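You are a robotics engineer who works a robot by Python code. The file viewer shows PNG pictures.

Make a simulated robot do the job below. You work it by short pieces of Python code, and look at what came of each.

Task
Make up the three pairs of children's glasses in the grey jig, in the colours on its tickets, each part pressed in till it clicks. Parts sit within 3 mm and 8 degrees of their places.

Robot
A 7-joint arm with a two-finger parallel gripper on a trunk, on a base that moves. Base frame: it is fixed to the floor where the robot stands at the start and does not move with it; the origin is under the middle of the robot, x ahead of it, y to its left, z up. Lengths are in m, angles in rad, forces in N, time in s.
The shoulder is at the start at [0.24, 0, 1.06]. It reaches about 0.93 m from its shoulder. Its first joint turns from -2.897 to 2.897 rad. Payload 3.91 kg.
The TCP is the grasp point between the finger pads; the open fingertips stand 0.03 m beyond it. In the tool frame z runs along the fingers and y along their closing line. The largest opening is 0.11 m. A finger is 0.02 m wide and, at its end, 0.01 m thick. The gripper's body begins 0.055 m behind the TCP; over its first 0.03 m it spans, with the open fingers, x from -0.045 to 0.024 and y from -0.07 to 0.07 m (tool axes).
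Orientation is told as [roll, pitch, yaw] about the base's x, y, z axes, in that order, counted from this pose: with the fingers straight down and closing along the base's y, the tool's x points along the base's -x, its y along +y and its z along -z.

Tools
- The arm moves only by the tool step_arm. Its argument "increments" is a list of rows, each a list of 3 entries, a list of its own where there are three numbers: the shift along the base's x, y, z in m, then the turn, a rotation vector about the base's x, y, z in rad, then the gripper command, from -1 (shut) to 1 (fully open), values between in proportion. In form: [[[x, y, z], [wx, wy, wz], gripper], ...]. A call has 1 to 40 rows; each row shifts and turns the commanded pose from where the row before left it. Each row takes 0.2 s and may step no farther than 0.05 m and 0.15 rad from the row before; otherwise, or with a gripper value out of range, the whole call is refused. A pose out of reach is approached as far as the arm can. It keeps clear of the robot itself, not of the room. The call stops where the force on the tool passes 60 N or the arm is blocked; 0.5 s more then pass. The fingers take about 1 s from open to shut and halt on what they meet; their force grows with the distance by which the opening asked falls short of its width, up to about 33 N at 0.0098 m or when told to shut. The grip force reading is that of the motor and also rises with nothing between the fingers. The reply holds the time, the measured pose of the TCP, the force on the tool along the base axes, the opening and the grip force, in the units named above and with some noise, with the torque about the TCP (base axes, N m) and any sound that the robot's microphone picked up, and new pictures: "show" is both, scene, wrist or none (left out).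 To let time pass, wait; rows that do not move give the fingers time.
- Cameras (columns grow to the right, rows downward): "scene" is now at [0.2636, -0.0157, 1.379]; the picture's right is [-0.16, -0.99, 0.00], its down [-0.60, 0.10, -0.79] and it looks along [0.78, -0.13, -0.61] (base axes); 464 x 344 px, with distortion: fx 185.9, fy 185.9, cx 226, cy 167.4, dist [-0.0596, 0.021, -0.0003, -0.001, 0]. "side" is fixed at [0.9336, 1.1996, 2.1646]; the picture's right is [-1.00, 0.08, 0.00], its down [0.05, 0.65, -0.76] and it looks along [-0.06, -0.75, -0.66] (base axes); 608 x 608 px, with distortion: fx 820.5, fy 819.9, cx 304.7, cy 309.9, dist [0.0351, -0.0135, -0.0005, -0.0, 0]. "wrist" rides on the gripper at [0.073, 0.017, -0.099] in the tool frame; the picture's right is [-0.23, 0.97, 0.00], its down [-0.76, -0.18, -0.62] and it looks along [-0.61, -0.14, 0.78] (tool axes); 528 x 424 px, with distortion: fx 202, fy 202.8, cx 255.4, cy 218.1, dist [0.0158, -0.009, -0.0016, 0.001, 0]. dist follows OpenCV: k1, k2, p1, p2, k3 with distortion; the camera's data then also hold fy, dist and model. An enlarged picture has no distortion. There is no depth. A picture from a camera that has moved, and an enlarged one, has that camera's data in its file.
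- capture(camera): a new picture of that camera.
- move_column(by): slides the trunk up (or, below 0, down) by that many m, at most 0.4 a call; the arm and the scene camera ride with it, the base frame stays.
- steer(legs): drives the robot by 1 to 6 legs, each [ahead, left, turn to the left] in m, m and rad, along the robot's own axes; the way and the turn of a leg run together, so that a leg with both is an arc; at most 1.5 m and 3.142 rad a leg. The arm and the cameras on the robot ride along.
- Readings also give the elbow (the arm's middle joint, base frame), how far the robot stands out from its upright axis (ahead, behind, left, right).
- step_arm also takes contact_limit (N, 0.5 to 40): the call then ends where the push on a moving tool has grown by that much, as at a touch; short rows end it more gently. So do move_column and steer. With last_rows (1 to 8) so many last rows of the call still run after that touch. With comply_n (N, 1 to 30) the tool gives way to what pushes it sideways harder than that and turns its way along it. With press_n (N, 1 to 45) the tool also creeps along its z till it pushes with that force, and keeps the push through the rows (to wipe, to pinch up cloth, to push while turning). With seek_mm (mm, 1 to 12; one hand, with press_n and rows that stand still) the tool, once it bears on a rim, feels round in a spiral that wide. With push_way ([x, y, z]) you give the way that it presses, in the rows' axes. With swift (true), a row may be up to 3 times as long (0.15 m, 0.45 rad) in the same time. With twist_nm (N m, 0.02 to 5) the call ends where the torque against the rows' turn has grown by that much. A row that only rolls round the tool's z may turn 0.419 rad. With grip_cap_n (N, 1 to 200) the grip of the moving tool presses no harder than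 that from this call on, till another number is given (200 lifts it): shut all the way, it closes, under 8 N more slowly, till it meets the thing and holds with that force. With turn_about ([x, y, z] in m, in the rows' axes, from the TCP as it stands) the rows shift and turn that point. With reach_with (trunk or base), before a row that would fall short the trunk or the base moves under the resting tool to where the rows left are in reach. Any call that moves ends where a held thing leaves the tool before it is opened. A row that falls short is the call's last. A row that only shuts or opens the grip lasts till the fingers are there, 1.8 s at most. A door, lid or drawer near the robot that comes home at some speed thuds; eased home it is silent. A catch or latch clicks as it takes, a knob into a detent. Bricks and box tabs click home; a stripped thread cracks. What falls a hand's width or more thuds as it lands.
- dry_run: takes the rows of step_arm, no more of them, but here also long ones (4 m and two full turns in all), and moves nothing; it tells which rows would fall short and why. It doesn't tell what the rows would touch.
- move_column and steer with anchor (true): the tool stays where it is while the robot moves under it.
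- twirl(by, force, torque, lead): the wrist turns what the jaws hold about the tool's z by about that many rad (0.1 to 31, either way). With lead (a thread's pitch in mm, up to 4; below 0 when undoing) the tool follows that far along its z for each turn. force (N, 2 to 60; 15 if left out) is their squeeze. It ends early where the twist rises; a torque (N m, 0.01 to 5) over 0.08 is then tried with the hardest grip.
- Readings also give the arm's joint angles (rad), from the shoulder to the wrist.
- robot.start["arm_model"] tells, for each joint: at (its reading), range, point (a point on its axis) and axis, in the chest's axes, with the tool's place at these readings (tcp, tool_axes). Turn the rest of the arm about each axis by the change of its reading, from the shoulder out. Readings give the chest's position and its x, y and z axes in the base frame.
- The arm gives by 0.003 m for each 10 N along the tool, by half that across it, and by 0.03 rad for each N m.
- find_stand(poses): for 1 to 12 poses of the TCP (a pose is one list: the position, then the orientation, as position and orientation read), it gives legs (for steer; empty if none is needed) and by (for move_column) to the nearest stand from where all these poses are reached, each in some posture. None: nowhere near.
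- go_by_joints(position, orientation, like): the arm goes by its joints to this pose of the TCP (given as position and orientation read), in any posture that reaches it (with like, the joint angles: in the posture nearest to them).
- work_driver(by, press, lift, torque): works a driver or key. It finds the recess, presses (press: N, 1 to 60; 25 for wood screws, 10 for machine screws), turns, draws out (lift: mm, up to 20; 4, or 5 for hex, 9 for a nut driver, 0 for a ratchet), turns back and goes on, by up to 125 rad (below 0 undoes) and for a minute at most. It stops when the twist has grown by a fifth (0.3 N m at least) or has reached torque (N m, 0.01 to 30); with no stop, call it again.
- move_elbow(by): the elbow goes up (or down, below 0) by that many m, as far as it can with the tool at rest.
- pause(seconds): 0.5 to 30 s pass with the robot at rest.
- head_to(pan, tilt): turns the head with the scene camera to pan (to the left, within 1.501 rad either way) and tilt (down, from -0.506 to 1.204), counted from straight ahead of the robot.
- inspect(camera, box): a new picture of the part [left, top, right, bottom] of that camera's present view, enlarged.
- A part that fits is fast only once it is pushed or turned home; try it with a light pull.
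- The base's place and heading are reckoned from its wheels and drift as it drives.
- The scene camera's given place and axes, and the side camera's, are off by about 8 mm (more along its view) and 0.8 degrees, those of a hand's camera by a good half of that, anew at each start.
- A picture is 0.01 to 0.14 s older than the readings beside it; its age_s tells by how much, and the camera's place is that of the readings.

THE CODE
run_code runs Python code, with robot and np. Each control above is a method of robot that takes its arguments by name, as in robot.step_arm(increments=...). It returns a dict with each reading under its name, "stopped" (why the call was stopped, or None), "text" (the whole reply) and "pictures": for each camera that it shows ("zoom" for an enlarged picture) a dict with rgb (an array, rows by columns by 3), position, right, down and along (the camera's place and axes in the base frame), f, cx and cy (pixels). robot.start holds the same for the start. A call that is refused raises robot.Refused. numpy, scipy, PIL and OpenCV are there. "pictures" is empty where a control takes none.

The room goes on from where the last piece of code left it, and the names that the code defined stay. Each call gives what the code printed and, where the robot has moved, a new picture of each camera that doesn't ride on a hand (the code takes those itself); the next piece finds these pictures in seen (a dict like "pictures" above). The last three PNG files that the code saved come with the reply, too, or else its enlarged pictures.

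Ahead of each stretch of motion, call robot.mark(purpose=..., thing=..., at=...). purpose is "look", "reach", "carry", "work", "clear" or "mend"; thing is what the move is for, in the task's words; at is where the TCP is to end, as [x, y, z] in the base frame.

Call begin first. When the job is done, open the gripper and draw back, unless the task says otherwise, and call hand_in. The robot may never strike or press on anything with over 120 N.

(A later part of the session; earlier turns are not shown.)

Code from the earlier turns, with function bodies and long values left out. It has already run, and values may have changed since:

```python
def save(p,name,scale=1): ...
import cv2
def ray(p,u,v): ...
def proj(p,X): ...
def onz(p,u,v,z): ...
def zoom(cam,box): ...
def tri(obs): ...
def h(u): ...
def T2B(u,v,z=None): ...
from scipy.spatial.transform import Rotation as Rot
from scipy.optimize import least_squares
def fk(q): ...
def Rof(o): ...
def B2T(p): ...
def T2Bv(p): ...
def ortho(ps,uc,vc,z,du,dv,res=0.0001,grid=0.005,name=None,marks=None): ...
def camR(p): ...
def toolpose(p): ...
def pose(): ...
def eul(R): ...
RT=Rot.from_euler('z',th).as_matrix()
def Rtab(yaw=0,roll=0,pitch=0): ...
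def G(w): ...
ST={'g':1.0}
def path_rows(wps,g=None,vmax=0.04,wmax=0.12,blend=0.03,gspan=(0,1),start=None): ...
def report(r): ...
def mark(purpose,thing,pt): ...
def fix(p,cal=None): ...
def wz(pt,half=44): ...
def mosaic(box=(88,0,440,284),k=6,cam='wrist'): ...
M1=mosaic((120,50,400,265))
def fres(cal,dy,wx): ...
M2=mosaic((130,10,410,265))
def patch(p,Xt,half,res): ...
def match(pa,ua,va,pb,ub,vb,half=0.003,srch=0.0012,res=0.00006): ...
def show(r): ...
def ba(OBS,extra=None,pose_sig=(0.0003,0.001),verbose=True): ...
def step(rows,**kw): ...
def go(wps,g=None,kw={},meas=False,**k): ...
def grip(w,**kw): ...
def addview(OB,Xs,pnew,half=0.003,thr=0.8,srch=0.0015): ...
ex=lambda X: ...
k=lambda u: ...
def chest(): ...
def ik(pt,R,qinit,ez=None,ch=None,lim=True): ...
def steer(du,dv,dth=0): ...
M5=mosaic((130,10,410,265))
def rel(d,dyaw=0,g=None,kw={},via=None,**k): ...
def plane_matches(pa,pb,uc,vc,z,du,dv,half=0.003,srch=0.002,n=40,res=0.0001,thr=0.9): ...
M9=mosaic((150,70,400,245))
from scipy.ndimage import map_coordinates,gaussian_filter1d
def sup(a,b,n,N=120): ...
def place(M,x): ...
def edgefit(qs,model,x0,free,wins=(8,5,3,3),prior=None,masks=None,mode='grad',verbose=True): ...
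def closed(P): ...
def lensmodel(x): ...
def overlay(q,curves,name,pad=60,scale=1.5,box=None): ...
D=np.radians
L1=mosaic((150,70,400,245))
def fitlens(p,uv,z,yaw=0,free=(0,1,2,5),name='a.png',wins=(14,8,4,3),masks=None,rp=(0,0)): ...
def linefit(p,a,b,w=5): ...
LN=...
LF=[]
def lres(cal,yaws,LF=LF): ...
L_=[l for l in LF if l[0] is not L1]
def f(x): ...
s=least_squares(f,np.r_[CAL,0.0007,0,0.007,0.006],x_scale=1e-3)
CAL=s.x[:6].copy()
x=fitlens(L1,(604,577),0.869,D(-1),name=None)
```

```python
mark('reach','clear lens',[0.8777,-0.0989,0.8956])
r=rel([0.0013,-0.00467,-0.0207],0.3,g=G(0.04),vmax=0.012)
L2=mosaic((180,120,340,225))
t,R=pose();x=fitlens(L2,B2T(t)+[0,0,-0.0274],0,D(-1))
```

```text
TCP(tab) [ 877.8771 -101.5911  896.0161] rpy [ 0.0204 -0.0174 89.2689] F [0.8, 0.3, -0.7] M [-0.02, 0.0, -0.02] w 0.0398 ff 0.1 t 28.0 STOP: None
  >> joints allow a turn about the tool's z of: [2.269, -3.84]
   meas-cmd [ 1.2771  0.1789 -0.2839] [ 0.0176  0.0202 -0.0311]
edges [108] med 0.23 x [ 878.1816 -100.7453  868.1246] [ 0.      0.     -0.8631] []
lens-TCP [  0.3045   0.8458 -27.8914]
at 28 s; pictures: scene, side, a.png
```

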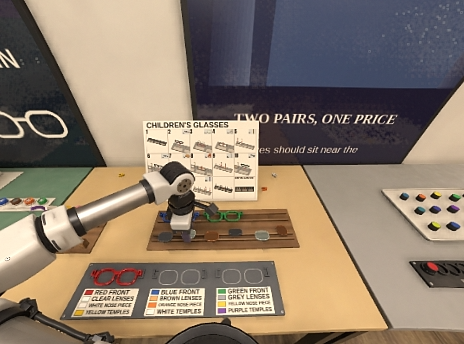

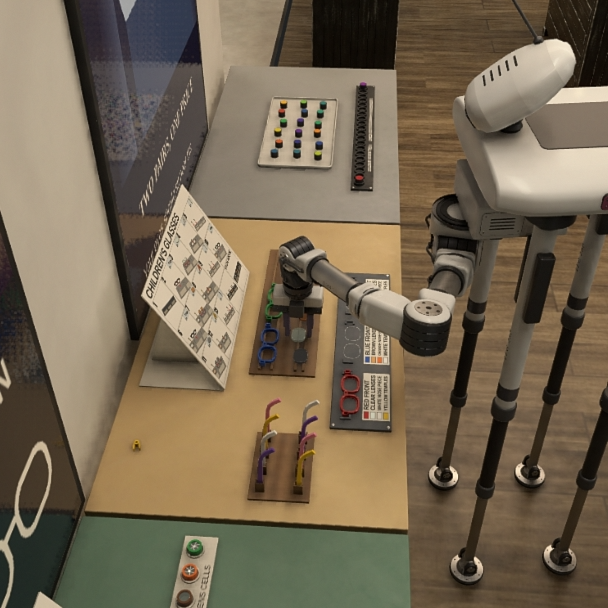

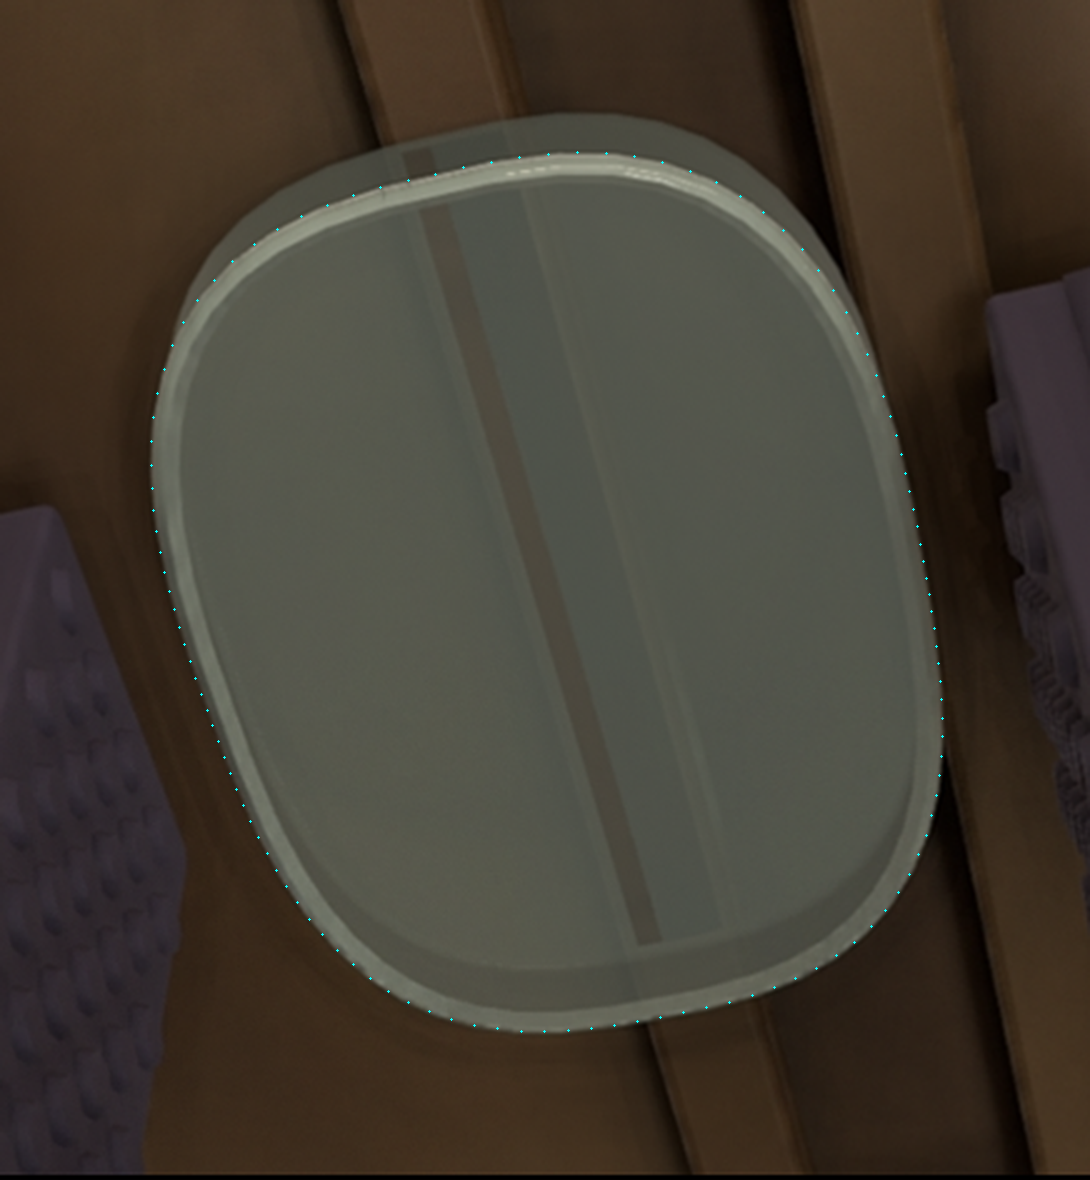

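```python
r=step([[[0,0,-0.0003],[0,0,0],-1],[[0,0,0],[0,0,0],-1]],grip_cap_n=12)
L3=mosaic((180,120,340,225))
t,R=pose();x=fitlens(L3,B2T(t)+[0,0.0008,-0.0276],0,D(-1),free=range(6))
```

```text
TCP(tab) [ 877.7384 -101.5122  895.9073] rpy [ 0.0265 -0.0119 89.2805] F [0.7, 0.4, -0.1] M [0.0, -0.01, 0.02] w 0.0315 ff 9.6 t 29.3 STOP: None
  >> joints allow a turn about the tool's z of: [2.269, -3.84]
   meas-cmd [ 1.1384  0.2578 -0.0927] [ 0.0122  0.0263 -0.0195]
edges [90] med 0.19 x [ 877.7139 -100.7145  868.2163] [-0.005   0.5756 -0.9203] []
lens-TCP [ -0.0246   0.7977 -27.691 ]
at 29 s; pictures: scene, side, a.png
```

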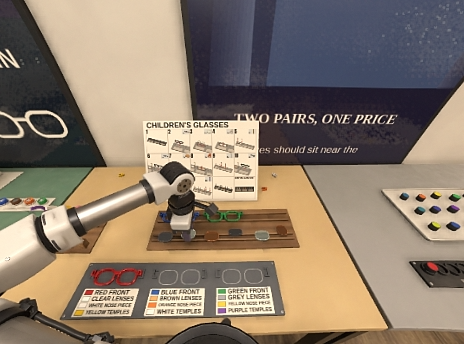

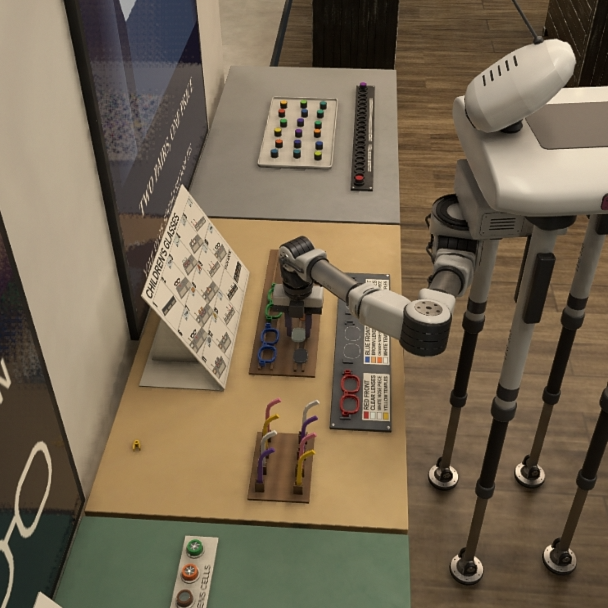

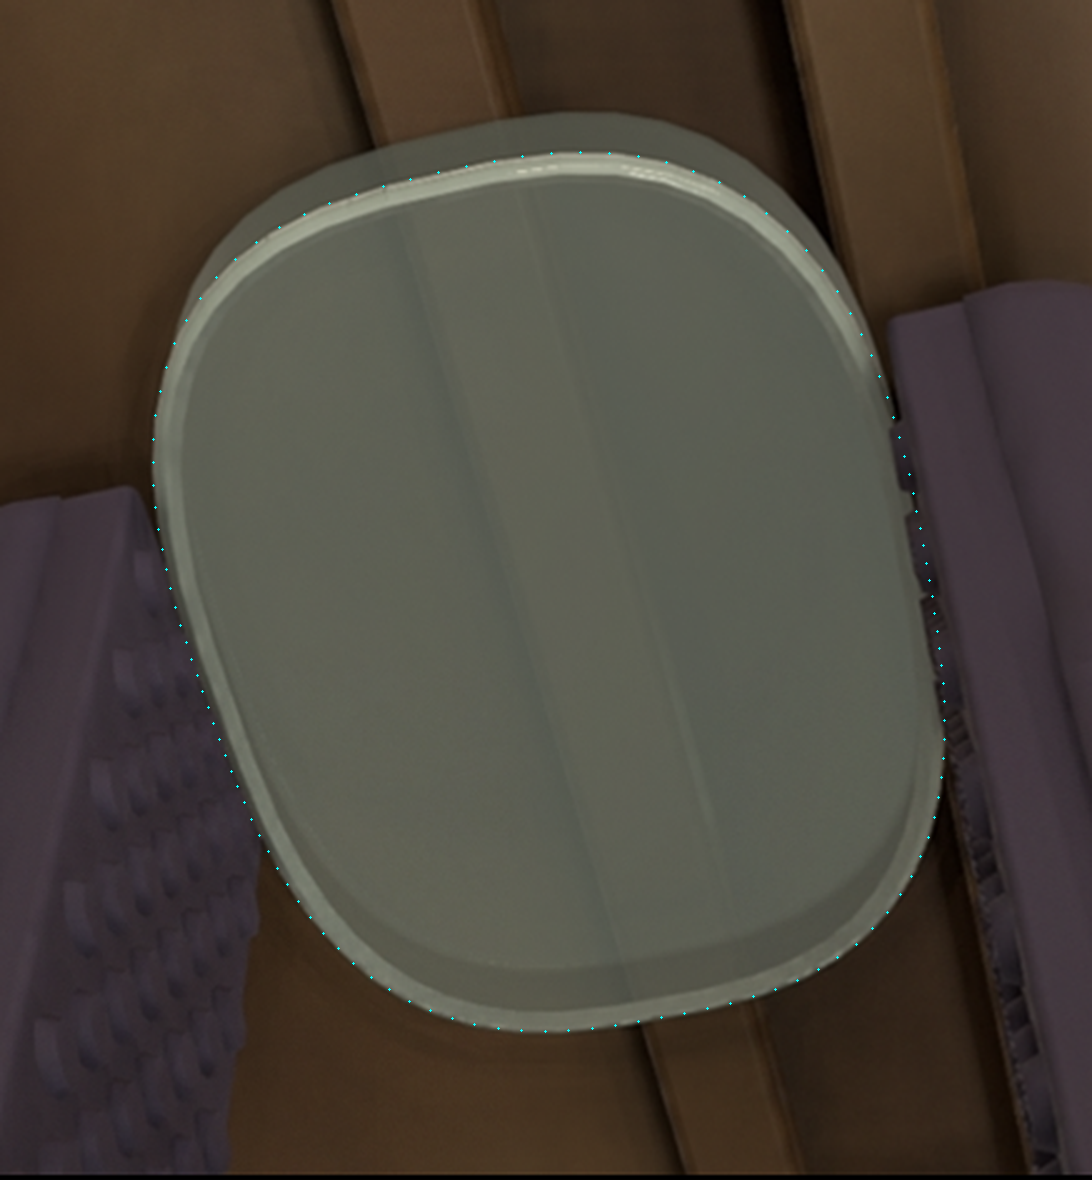

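```python
mark('carry','clear lens',[0.7472,0.1064,0.8938])
p=B2T(ST['cmd'][0])
r=go([(p+[0,0,0.028],None),([0.755,0.095,0.924],Rtab(D(90.5))),([0.7465,0.1064,0.909],None)],blend=0.015);print(r['joint angles'])
L4=mosaic((150,50,380,245));save(L4,'a.png')
t,R=pose();xl=fitlens(L4,B2T(t)+[0,0.0008,-0.0276],0,D(0.4),free=range(6),name=None)
ortho(fix(L4),0.747,0.085,0.8635,0.06,0.15,res=0.00009,name='b.png');
```

```text
TCP(tab) [745.5663 108.3667 908.853 ] rpy [-0.2953  0.1073 90.1948] F [-0.1, 0.6, 0.4] M [-0.02, -0.03, 0.01] w 0.0315 ff 10.0 t 31.5 STOP: None
  >> joints allow a turn about the tool's z of: [1.571, -3.665]
   meas-cmd [-0.9337  1.9667 -0.147 ] [-0.1055 -0.296  -0.305 ]
[-1.916, 1.667, 1.461, 2.218, 1.426, 1.595, 1.414]
edges [96] med 0.21 x [745.7171 109.2536 880.894 ] [0.1713 0.053  0.2366] []
lens-TCP [  0.1508   0.887  -27.959 ]
at 32 s; pictures: scene, side, a.png, b.png
```

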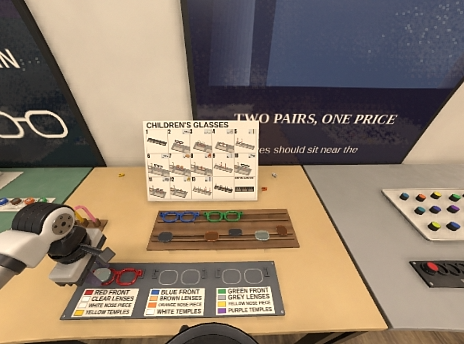

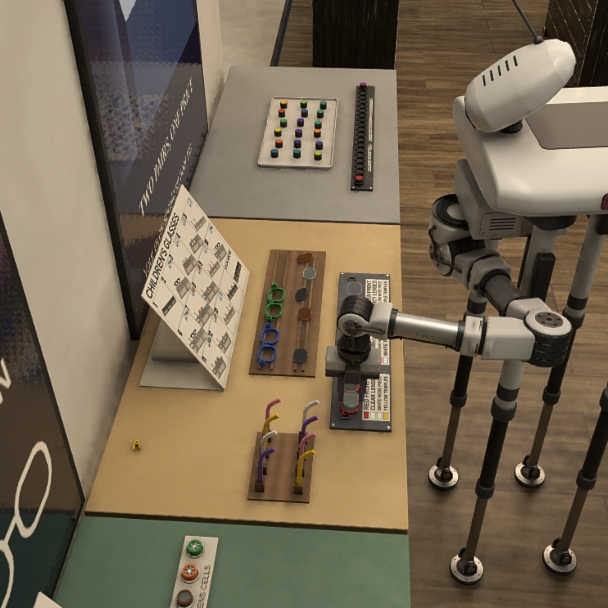

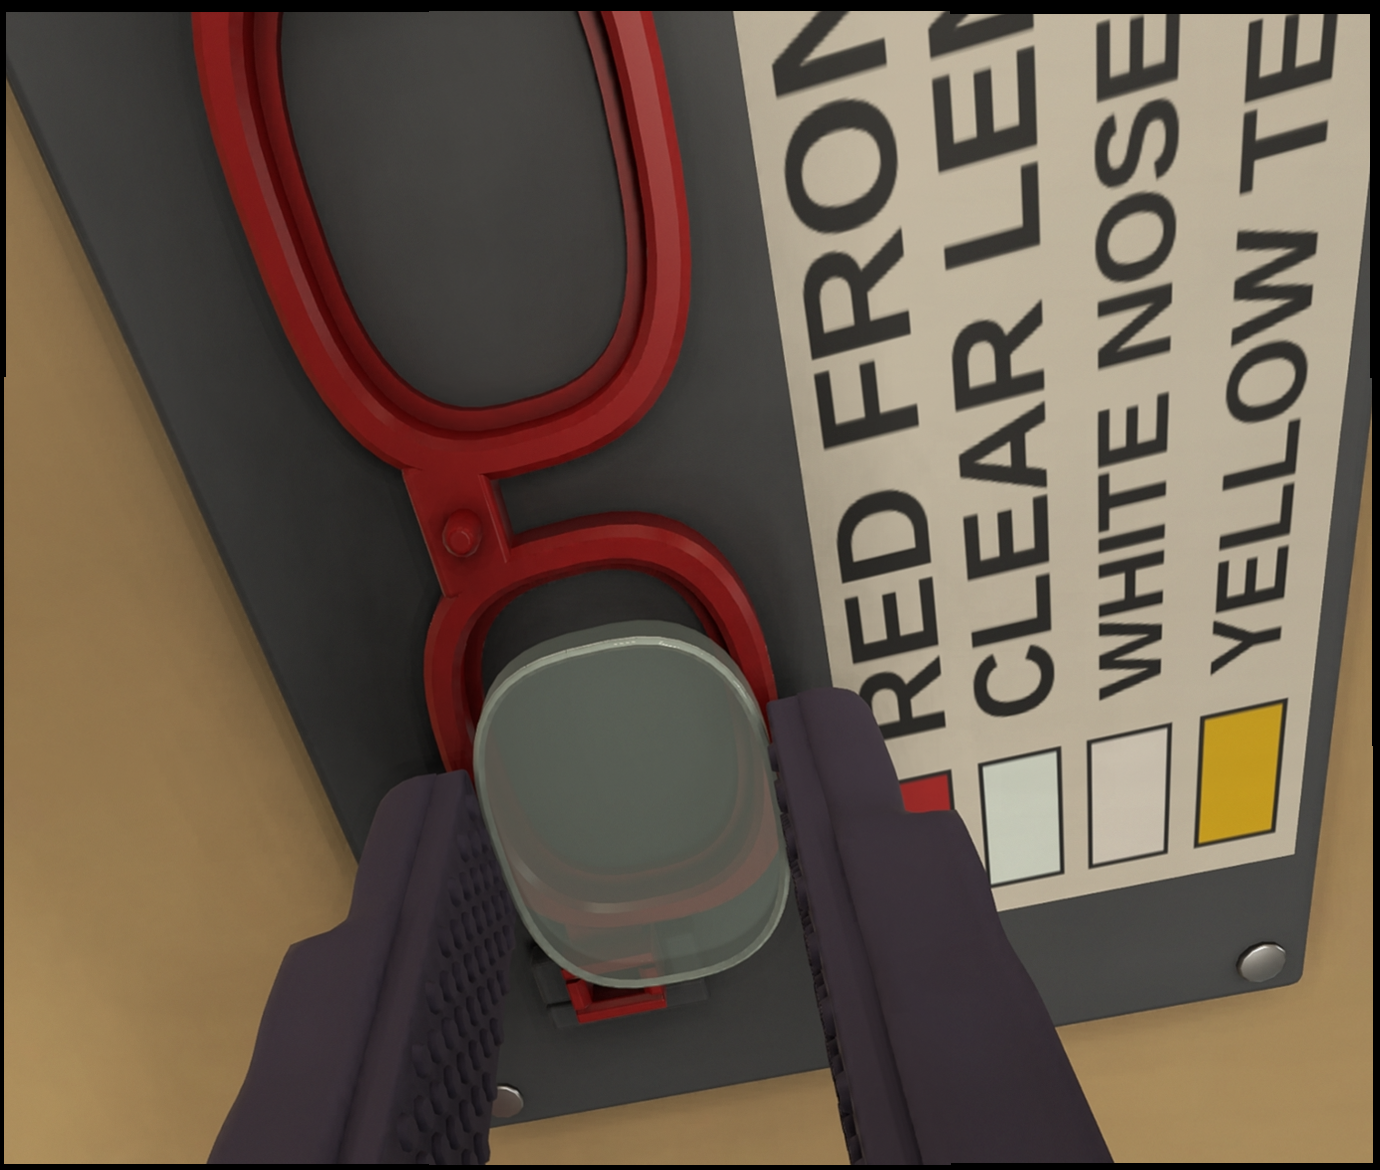

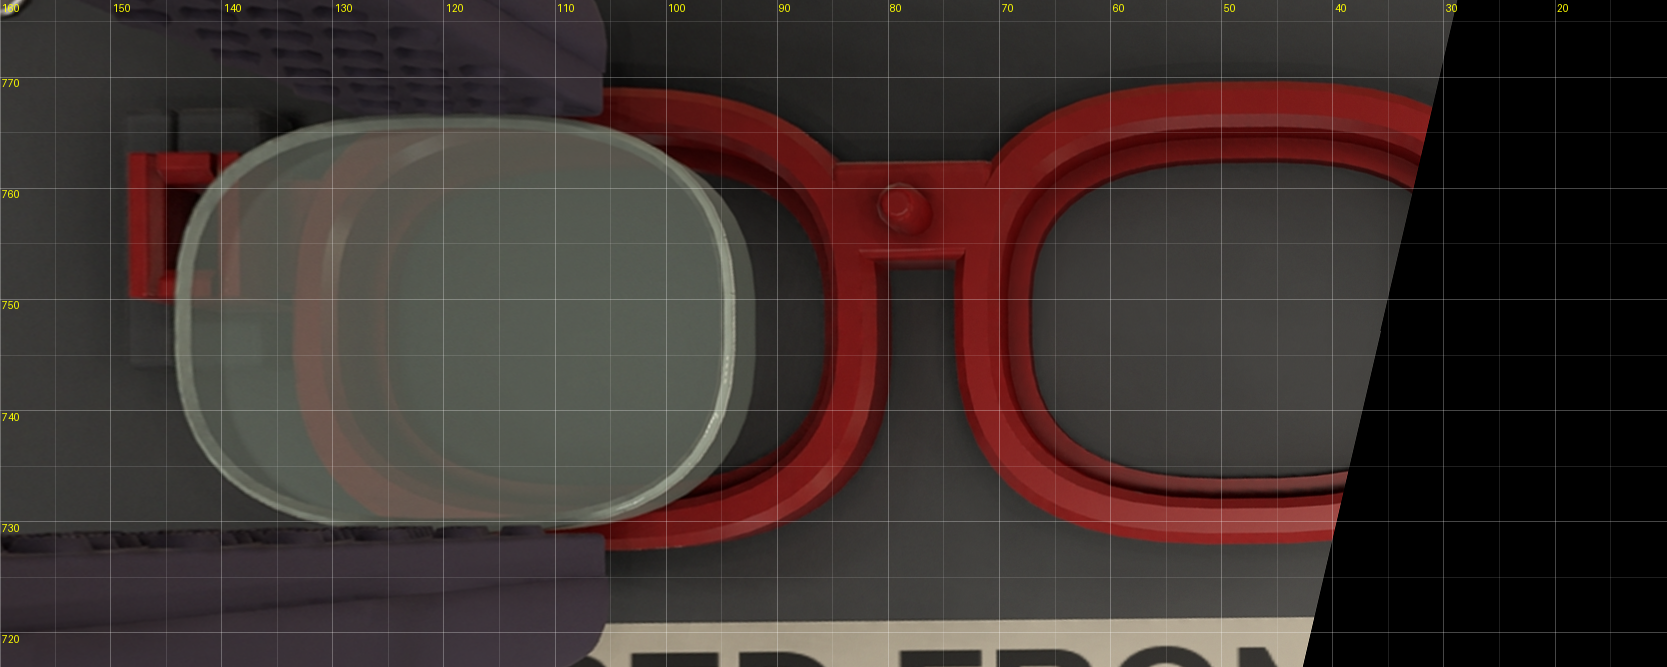

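```python
FS=np.array([0.0298,0.0261,0.0207,2.74,0.0008,0.0055,0.0202,0.0147,2.74,0.0045,0.006])  # half spacing, outer a b n, top/bottom depth, hole a b n, top/bottom depth
def frontpts(x,cam,sides=(1,-1)):
    s_,a,b,n,zt,zb,ha,hb,hn,hzt,hzb=x[6:] if len(x)>6 else FS
    R=Rot.from_euler('xyz',x[3:6]).as_matrix();c=R.T@(cam-x[:3]);Ps=[];Ts=[];K=[]
    for sd in sides:
        for kind,(aa,bb,nn_,z1,z2) in enumerate([(a,b,n,zt,zb),(ha,hb,hn,hzt,hzb)]):
            P,T=closed(sup(aa,bb,nn_,100));N=np.stack([T[:,1],-T[:,0],0*T[:,0]],1)*(1 if kind==0 else -1)
            P0=sup(0.026,0.0207,2.74,100);keep=np.ones(100,bool)
            if kind==0: keep=~((P0[:,0]>0.0005)&(P0[:,0]<0.016))
            P=P+[0,sd*s_,0];face=((c-P)*N).sum(1);P[:,2]=-np.where(face>0,z2,z1)
            ok=keep&((face>-0.28*c[2]) if kind==1 else True)
            Ps.append(P);Ts.append(T);K.append(ok)
    return np.vstack(Ps)@R.T+x[:3],np.vstack(Ts)@R.T,np.concatenate(K)
def chroma(q,col):
    a=q['rgb'].astype(np.float32);r_,g_,b_=a[...,0],a[...,1],a[...,2]
    c={'r':r_-np.maximum(g_,b_)*1.5,'g':g_-np.maximum(r_,b_)*1.2,'b':b_-np.maximum(r_,g_)*1.2}[col]/(a.max(-1)+8)
    o=dict(q);o['rgb']=np.repeat((np.clip(c,-0.1,0.25)*400)[...,None],3,-1);return o
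def hidden(q,P,extra=None):
    """points covered by the fingers or by what they hold"""
    t,R=q['tool'];w_=ST['r']['grip_width']/2 if 'w' not in q else q['w']/2;m=np.zeros(q['rgb'].shape[:2],np.uint8)
    for sg in (1,-1):
        for z0,z1,tk in ((0.031,0.01,0.0115),(0.012,-0.06,0.019)):
            B=np.array([[xx,sg*(w_+yy),zz] for xx in(-0.0112,0.0112) for yy in(-0.0008,tk) for zz in(z0,z1)])
            cv2.fillConvexPoly(m,cv2.convexHull(proj(q,t+B@R.T).astype(np.int32)),1)
    if extra is not None: cv2.fillConvexPoly(m,cv2.convexHull(proj(q,T2Bv(extra)).astype(np.int32)),1)
    m=cv2.dilate(m,np.ones((9,9),np.uint8));uv=proj(q,T2Bv(P)).astype(int)
    return m[np.clip(uv[:,1],0,m.shape[0]-1),np.clip(uv[:,0],0,m.shape[1]-1)]>0
def fitfront(p,x0,col,free=(0,1,2,5),extra=None,name='a.png',wins=(22,12,6,3,3),hole=True,prior=None,scale=1.5):
    q=fix(p);cam=B2T(q['position']);hm=np.tile(np.r_[np.ones(100,bool),np.full(100,hole)],2)
    mk=lambda qq,P,x:frontpts(x,cam)[2]&~hidden(q,P,extra)&hm
    x=edgefit([chroma(q,col)],lambda x:frontpts(x,cam)[:2],x0,list(free),wins=wins,masks=mk,prior=prior)
    P=frontpts(x,cam)[0]
    if name: overlay(q,[P[mk(q,P,x)]],name,scale=scale)
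    return x
def lenshull(x): P=lensmodel(x)[0];return np.vstack([P,P-[0,0,0.0052]])
M9['w']=0.03;M2['w']=0.04;L4['w']=0.0315
pri=lambda x:(x[6:]-FS)/np.array([1e-5,1e-3,1e-3,.2,5e-4,5e-4,1e-3,1e-3,.2,5e-4,3e-4])
xa=fitfront(M9,np.r_[0.7474,0.0774,0.8635,0,0,0.008,FS],'r',free=[0,1,2,5,7,8,9,10,11,12,13,14,15,16],prior=pri,name='a.png',wins=(10,6,3,3));print(xa[6:]*1000)
xb=fitfront(L4,np.r_[0.7485,0.0774,0.8635,0,0,0.008,xa[6:]],'r',extra=lenshull(xl),name='b.png')
```

```text
edges [182] med 0.24 x [747.5663  77.4089 863.9985] [0.     0.     0.4896] [ 0.0298  0.0263  0.0207  2.763  -0.      0.0056  0.0201  0.0146  2.7933  0.0047  0.006 ]
[  29.8      26.2793   20.7054 2763.0362   -0.0052    5.5877   20.1464   14.5927 2793.2639    4.6539    5.9789]
edges [177] med 0.74 x [748.4371  77.4338 864.8083] [0.    0.    0.556] [ 0.0298  0.0263  0.0207  2.763  -0.      0.0056  0.0201  0.0146  2.7933  0.0047  0.006 ]
at 32 s; pictures: a.png, b.png
```

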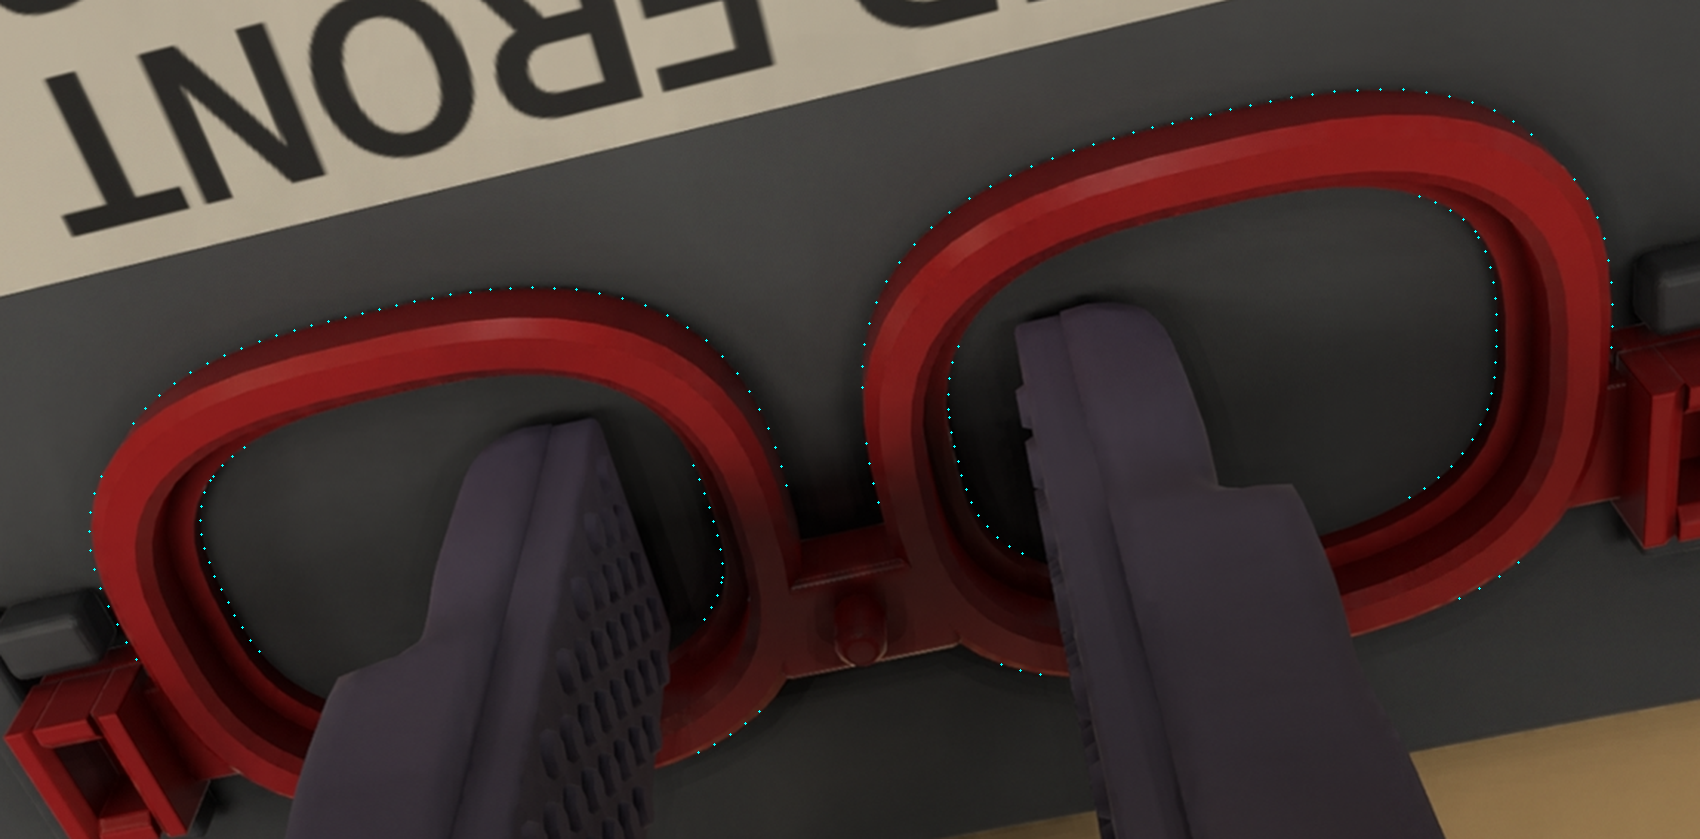

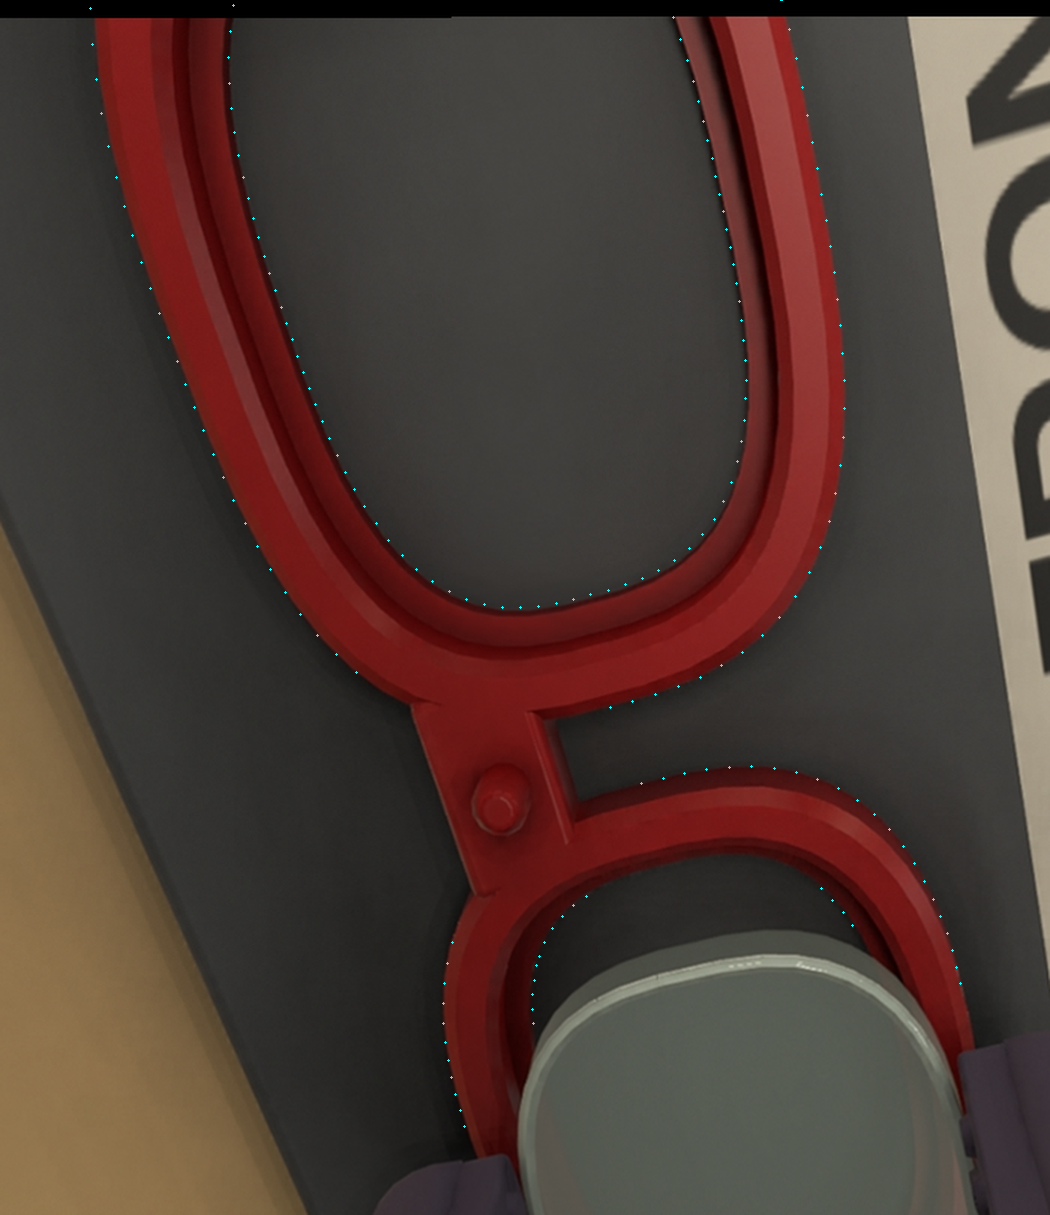

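```python
xc=fitfront(L4,np.r_[0.7485,0.0774,0.8640,0,0,0.009,xa[6:]],'r',extra=lenshull(xl),free=[0,1,5,7,8,9,10,11,12,13,14,15,16],prior=pri,name=None,wins=(6,3,3));print(xc[6:]*1000)
FS=xc[6:].copy();FS[0]=0.0298
def rimc(xf,side): return place(np.array([[0,side*FS[0],0]]),xf)[0]
def lenscheck(col,xf,side,name='a.png',box=(170,40,350,225),x0=None):
    m=mosaic(box);m['w']=ST['r']['grip_width'];t,R=toolpose(m)
    if x0 is None: x0=np.r_[B2T(t+R@ST['lin'][0]),Rot.from_matrix(RT.T@R@ST['lin'][1]).as_euler('xyz')]
    xl=fitlens(m,x0[:3],0,x0[5],free=range(6),name=None,wins=(6,4,3),rp=x0[3:5],masks=None)
    xf=fitfront(m,xf,col,extra=lenshull(xl),name=None,prior=lambda x:[(x[2]-0.864)/0.0002])
    q=fix(m);P,_,K=frontpts(xf,B2T(q['position']));overlay(q,[P[K&~hidden(q,P,lenshull(xl))],lensmodel(xl)[0]],name,scale=1.3)
    d=rimc(xf,side)-xl[:3];dy=(np.degrees(xf[5]-xl[5])+90)%180-90;print('rim-lens',d*1000,'dyaw',dy);return xf,xl,d,dy
def hold(p,x):
    t,R=toolpose(p);ST['lin']=(R.T@(T2Bv(x[:3])-t),R.T@RT@Rot.from_euler('xyz',x[3:6]).as_matrix())
hold(L4,xl)
r=rel([0.0024,-0.00205,-0.0098],0.3,vmax=0.006)
XF=xb[:6].copy()
XF,xl,d,dy=lenscheck('r',XF,1)
```

```text
edges [179] med 0.24 x [748.601   77.6619 864.    ] [0.    0.    0.555] [0.0298 0.0263 0.0209 2.7858 0.0007 0.0056 0.0203 0.0147 2.7904 0.0047 0.0062]
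[  29.8      26.3444   20.8971 2785.7518    0.6607    5.6359   20.2652   14.7486 2790.401     4.6562    6.2349]
TCP(tab) [748.997  104.9327 898.7597] rpy [-0.3223  0.1085 90.6442] F [-0.2, 0.0, -0.5] M [0.01, 0.04, 0.02] w 0.0315 ff 9.9 t 32.4 STOP: None
  >> joints allow a turn about the tool's z of: [1.571, -4.189]
   meas-cmd [ 0.097   0.5827 -0.4403] [-0.1044 -0.3237 -0.1555]
edges [93] med 0.22 x [749.1326 105.7683 870.9242] [0.071  0.0994 0.5369] []
lens-TCP [  0.1357   0.8355 -27.8355]
edges [178] med 0.25 x [749.36    77.3677 864.064 ] [0.     0.     0.4561] []
rim-lens [-0.0098  1.3985 -6.8602] dyaw -0.08078830287881544
at 32 s; pictures: scene, side, a.png
```

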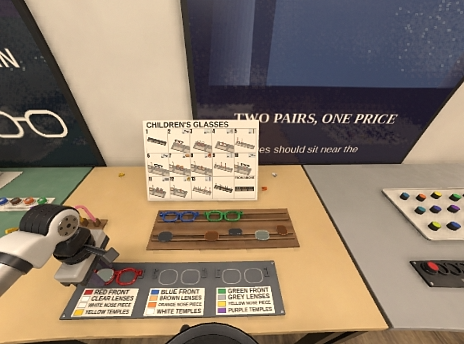

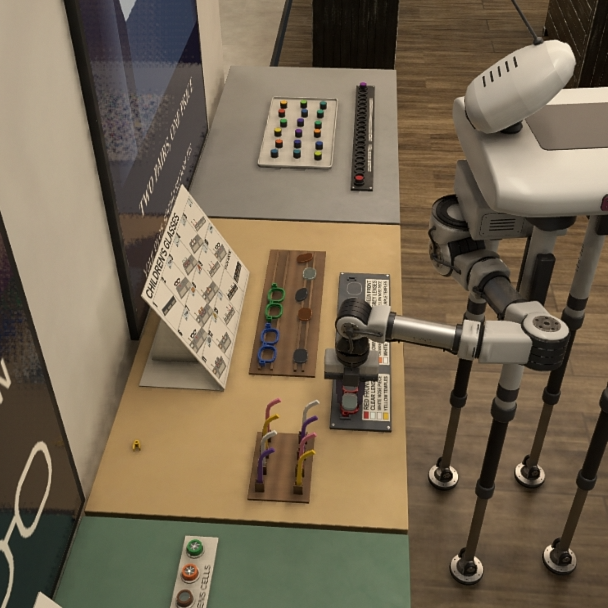

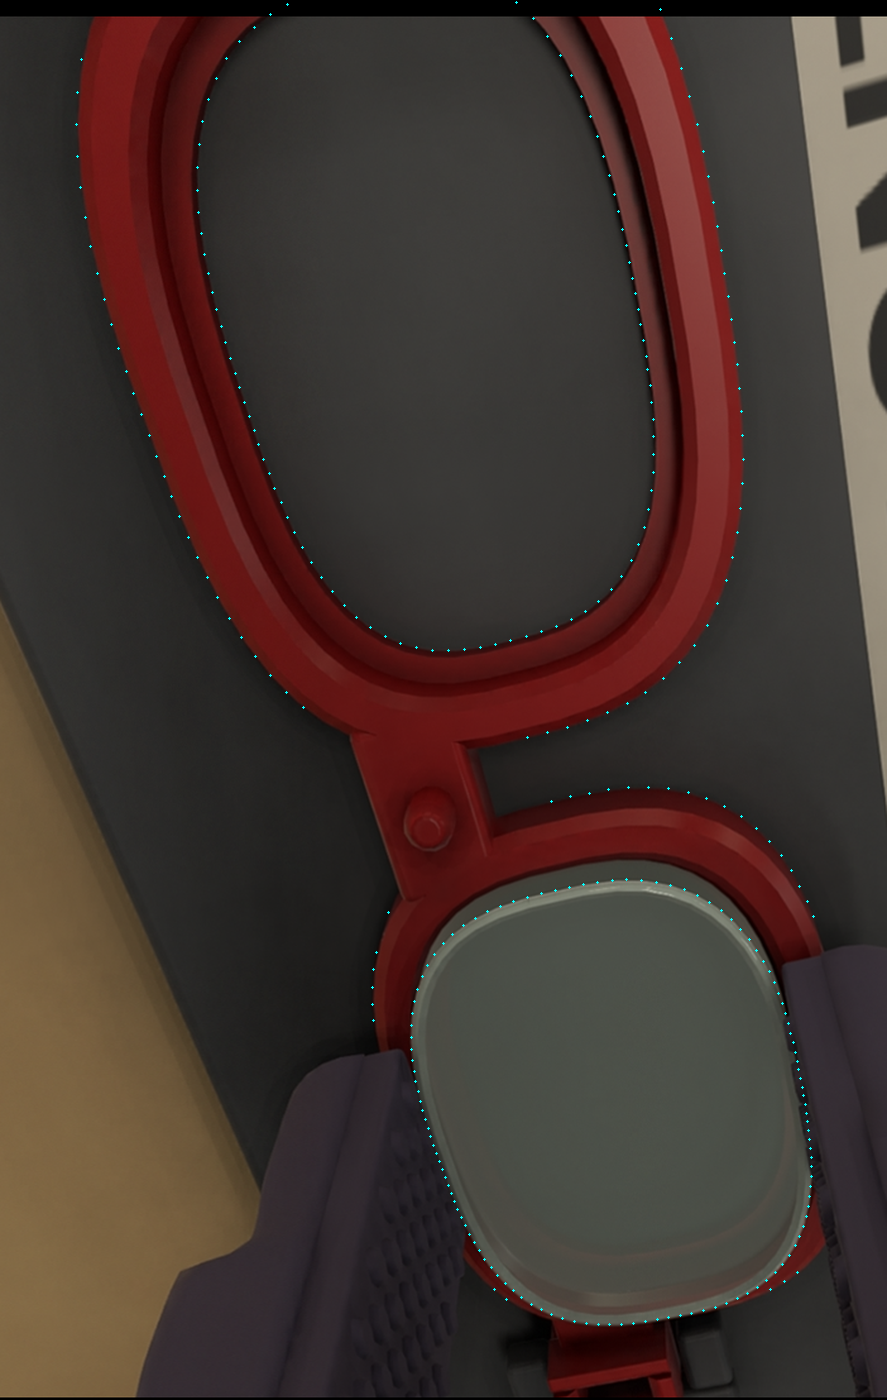

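```python
def dn(d,total,stp=0.0015,dyaw=0,first=0.0005,**kw):
    g=ST['g'];rows=[[T2Bv([d[0],d[1],-first]).tolist(),[0,0,float(D(dyaw))],g]];n=int(np.ceil((total-first)/stp))
    rows+=[[[0,0,-(total-first)/n],[0,0,0],g]]*n
    return step(rows,**kw)
mark('work','clear lens',[0.749,0.1063,0.894])
r=dn([0,0.0013],0.0062,contact_limit=4)
XF,xl,d,dy=lenscheck('r',XF,1)
```

```text
TCP(tab) [749.1455 107.1463 893.6424] rpy [-0.2616  0.0288 90.6834] F [0.2, -0.3, 2.9] M [0.03, 0.02, -0.03] w 0.0315 ff 10.0 t 33.6 STOP: None
  >> joints allow a turn about the tool's z of: [1.571, -4.363]
   meas-cmd [0.2455 1.4963 0.6424] [-0.0254 -0.2619 -0.1166]
edges [101] med 0.22 x [749.2528 108.0806 865.6857] [0.2446 0.08   0.6456] []
lens-TCP [  0.1073   0.9343 -27.9567]
edges [176] med 0.25 x [749.3214  77.8316 863.145 ] [0.     0.     0.4183] []
rim-lens [-0.1489 -0.4498 -2.5407] dyaw -0.2272962365508846
at 34 s; pictures: scene, side, a.png
```

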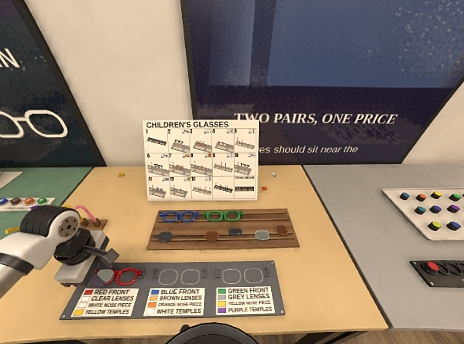

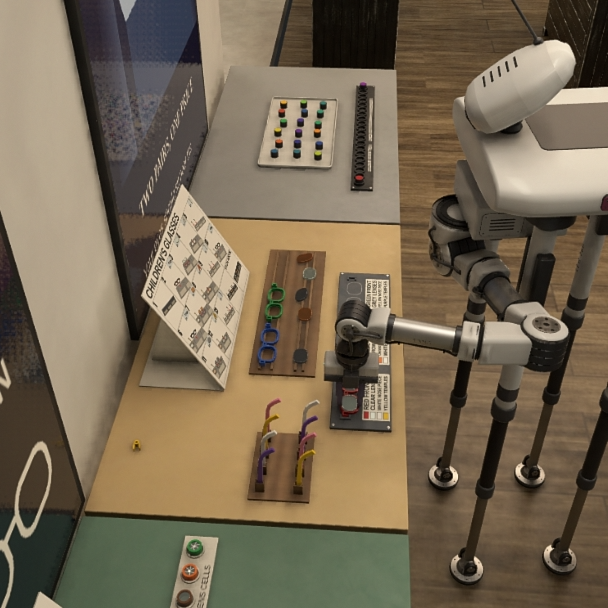

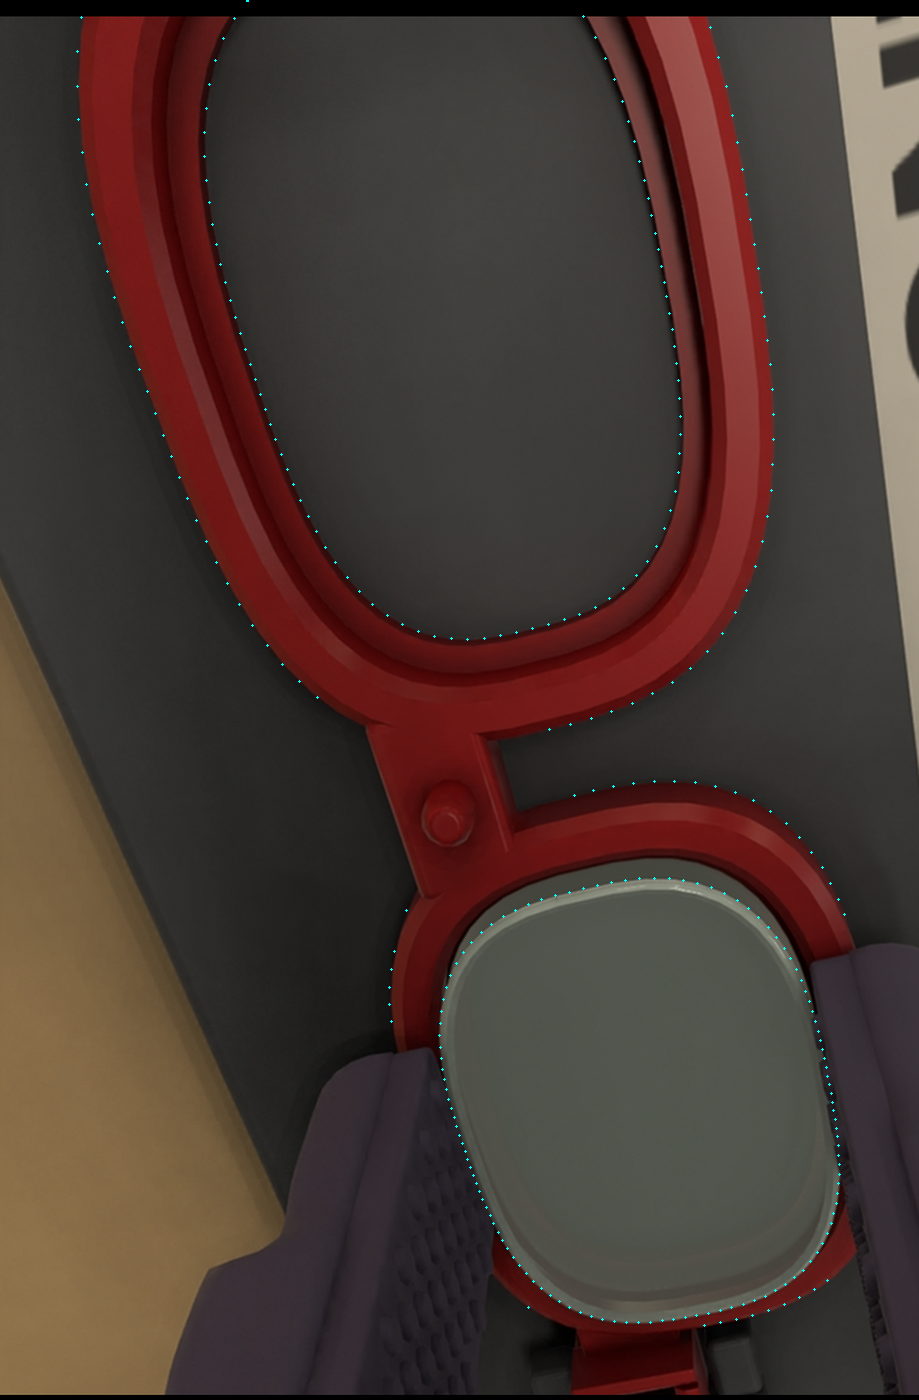

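```python
mark('work','clear lens',[0.749,0.1068,0.894])
z0=[0,0,0]
rows=[[z0,z0,G(0.037)],[[0,0,0.004],z0,G(0.037)],[[0,0,0.0035],z0,G(0.037)],[z0,z0,G(0.008)]]
r=step(rows)
def seated(col,xf,side,dz=0.001,name='a.png',box=(170,40,350,225)):
    m=mosaic(box);m['w']=ST['r']['grip_width'];q=fix(m)
    c=rimc(xf,side)+[0,0,dz];x0=np.r_[c,0,0,xf[5]]
    xf=fitfront(m,xf,col,extra=lenshull(x0),name=None,prior=lambda x:[(x[2]-0.864)/0.0005],hole=False,wins=(16,8,4,3))
    c=rimc(xf,side)+[0,0,dz]
    xl=edgefit([q],lensmodel,np.r_[c,0,0,xf[5]],[0,1,2,3,4,5],wins=(7,4,3),masks=lambda qq,P,x:~hidden(q,P),prior=lambda x:list((x[:2]-c[:2])/0.0003))
    P,_,K=frontpts(xf,B2T(q['position']));L=lensmodel(xl)[0];overlay(q,[P[K&~hidden(q,P,lenshull(xl))],L[~hidden(q,L)]],name,scale=1.3)
    print('lens over rim',(xl[:3]-rimc(xf,side))*1000,'tips over lens',(q['tool'][0][2]-0.03-xl[2])*1000);return xf,xl
XF,xl=seated('r',XF,1)
save(zoom('side',[325,375,375,425]),'b.png',1.5)
```

```text
TCP(tab) [748.793  107.0673 900.636 ] rpy [-0.2725  0.115  90.7318] F [-0.1, 0.2, -0.2] M [0.0, -0.01, 0.02] w 0.0099 ff 0.0 t 37.0 STOP: None
  >> joints allow a turn about the tool's z of: [1.571, -4.189]
   meas-cmd [-0.107   1.4173  0.136 ] [-0.1114 -0.274  -0.0679]
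edges [97] med 0.25 x [748.2213  77.9459 865.0518] [0.     0.     0.4736] []
edges [43] med 0.2 x [748.0493 107.8076 867.1202] [-0.1877  0.0518  0.8013] []
lens over rim [0.0743 0.0628 2.0684] tips over lens 3.5158598768135763
at 37 s; pictures: scene, side, a.png, b.png
```

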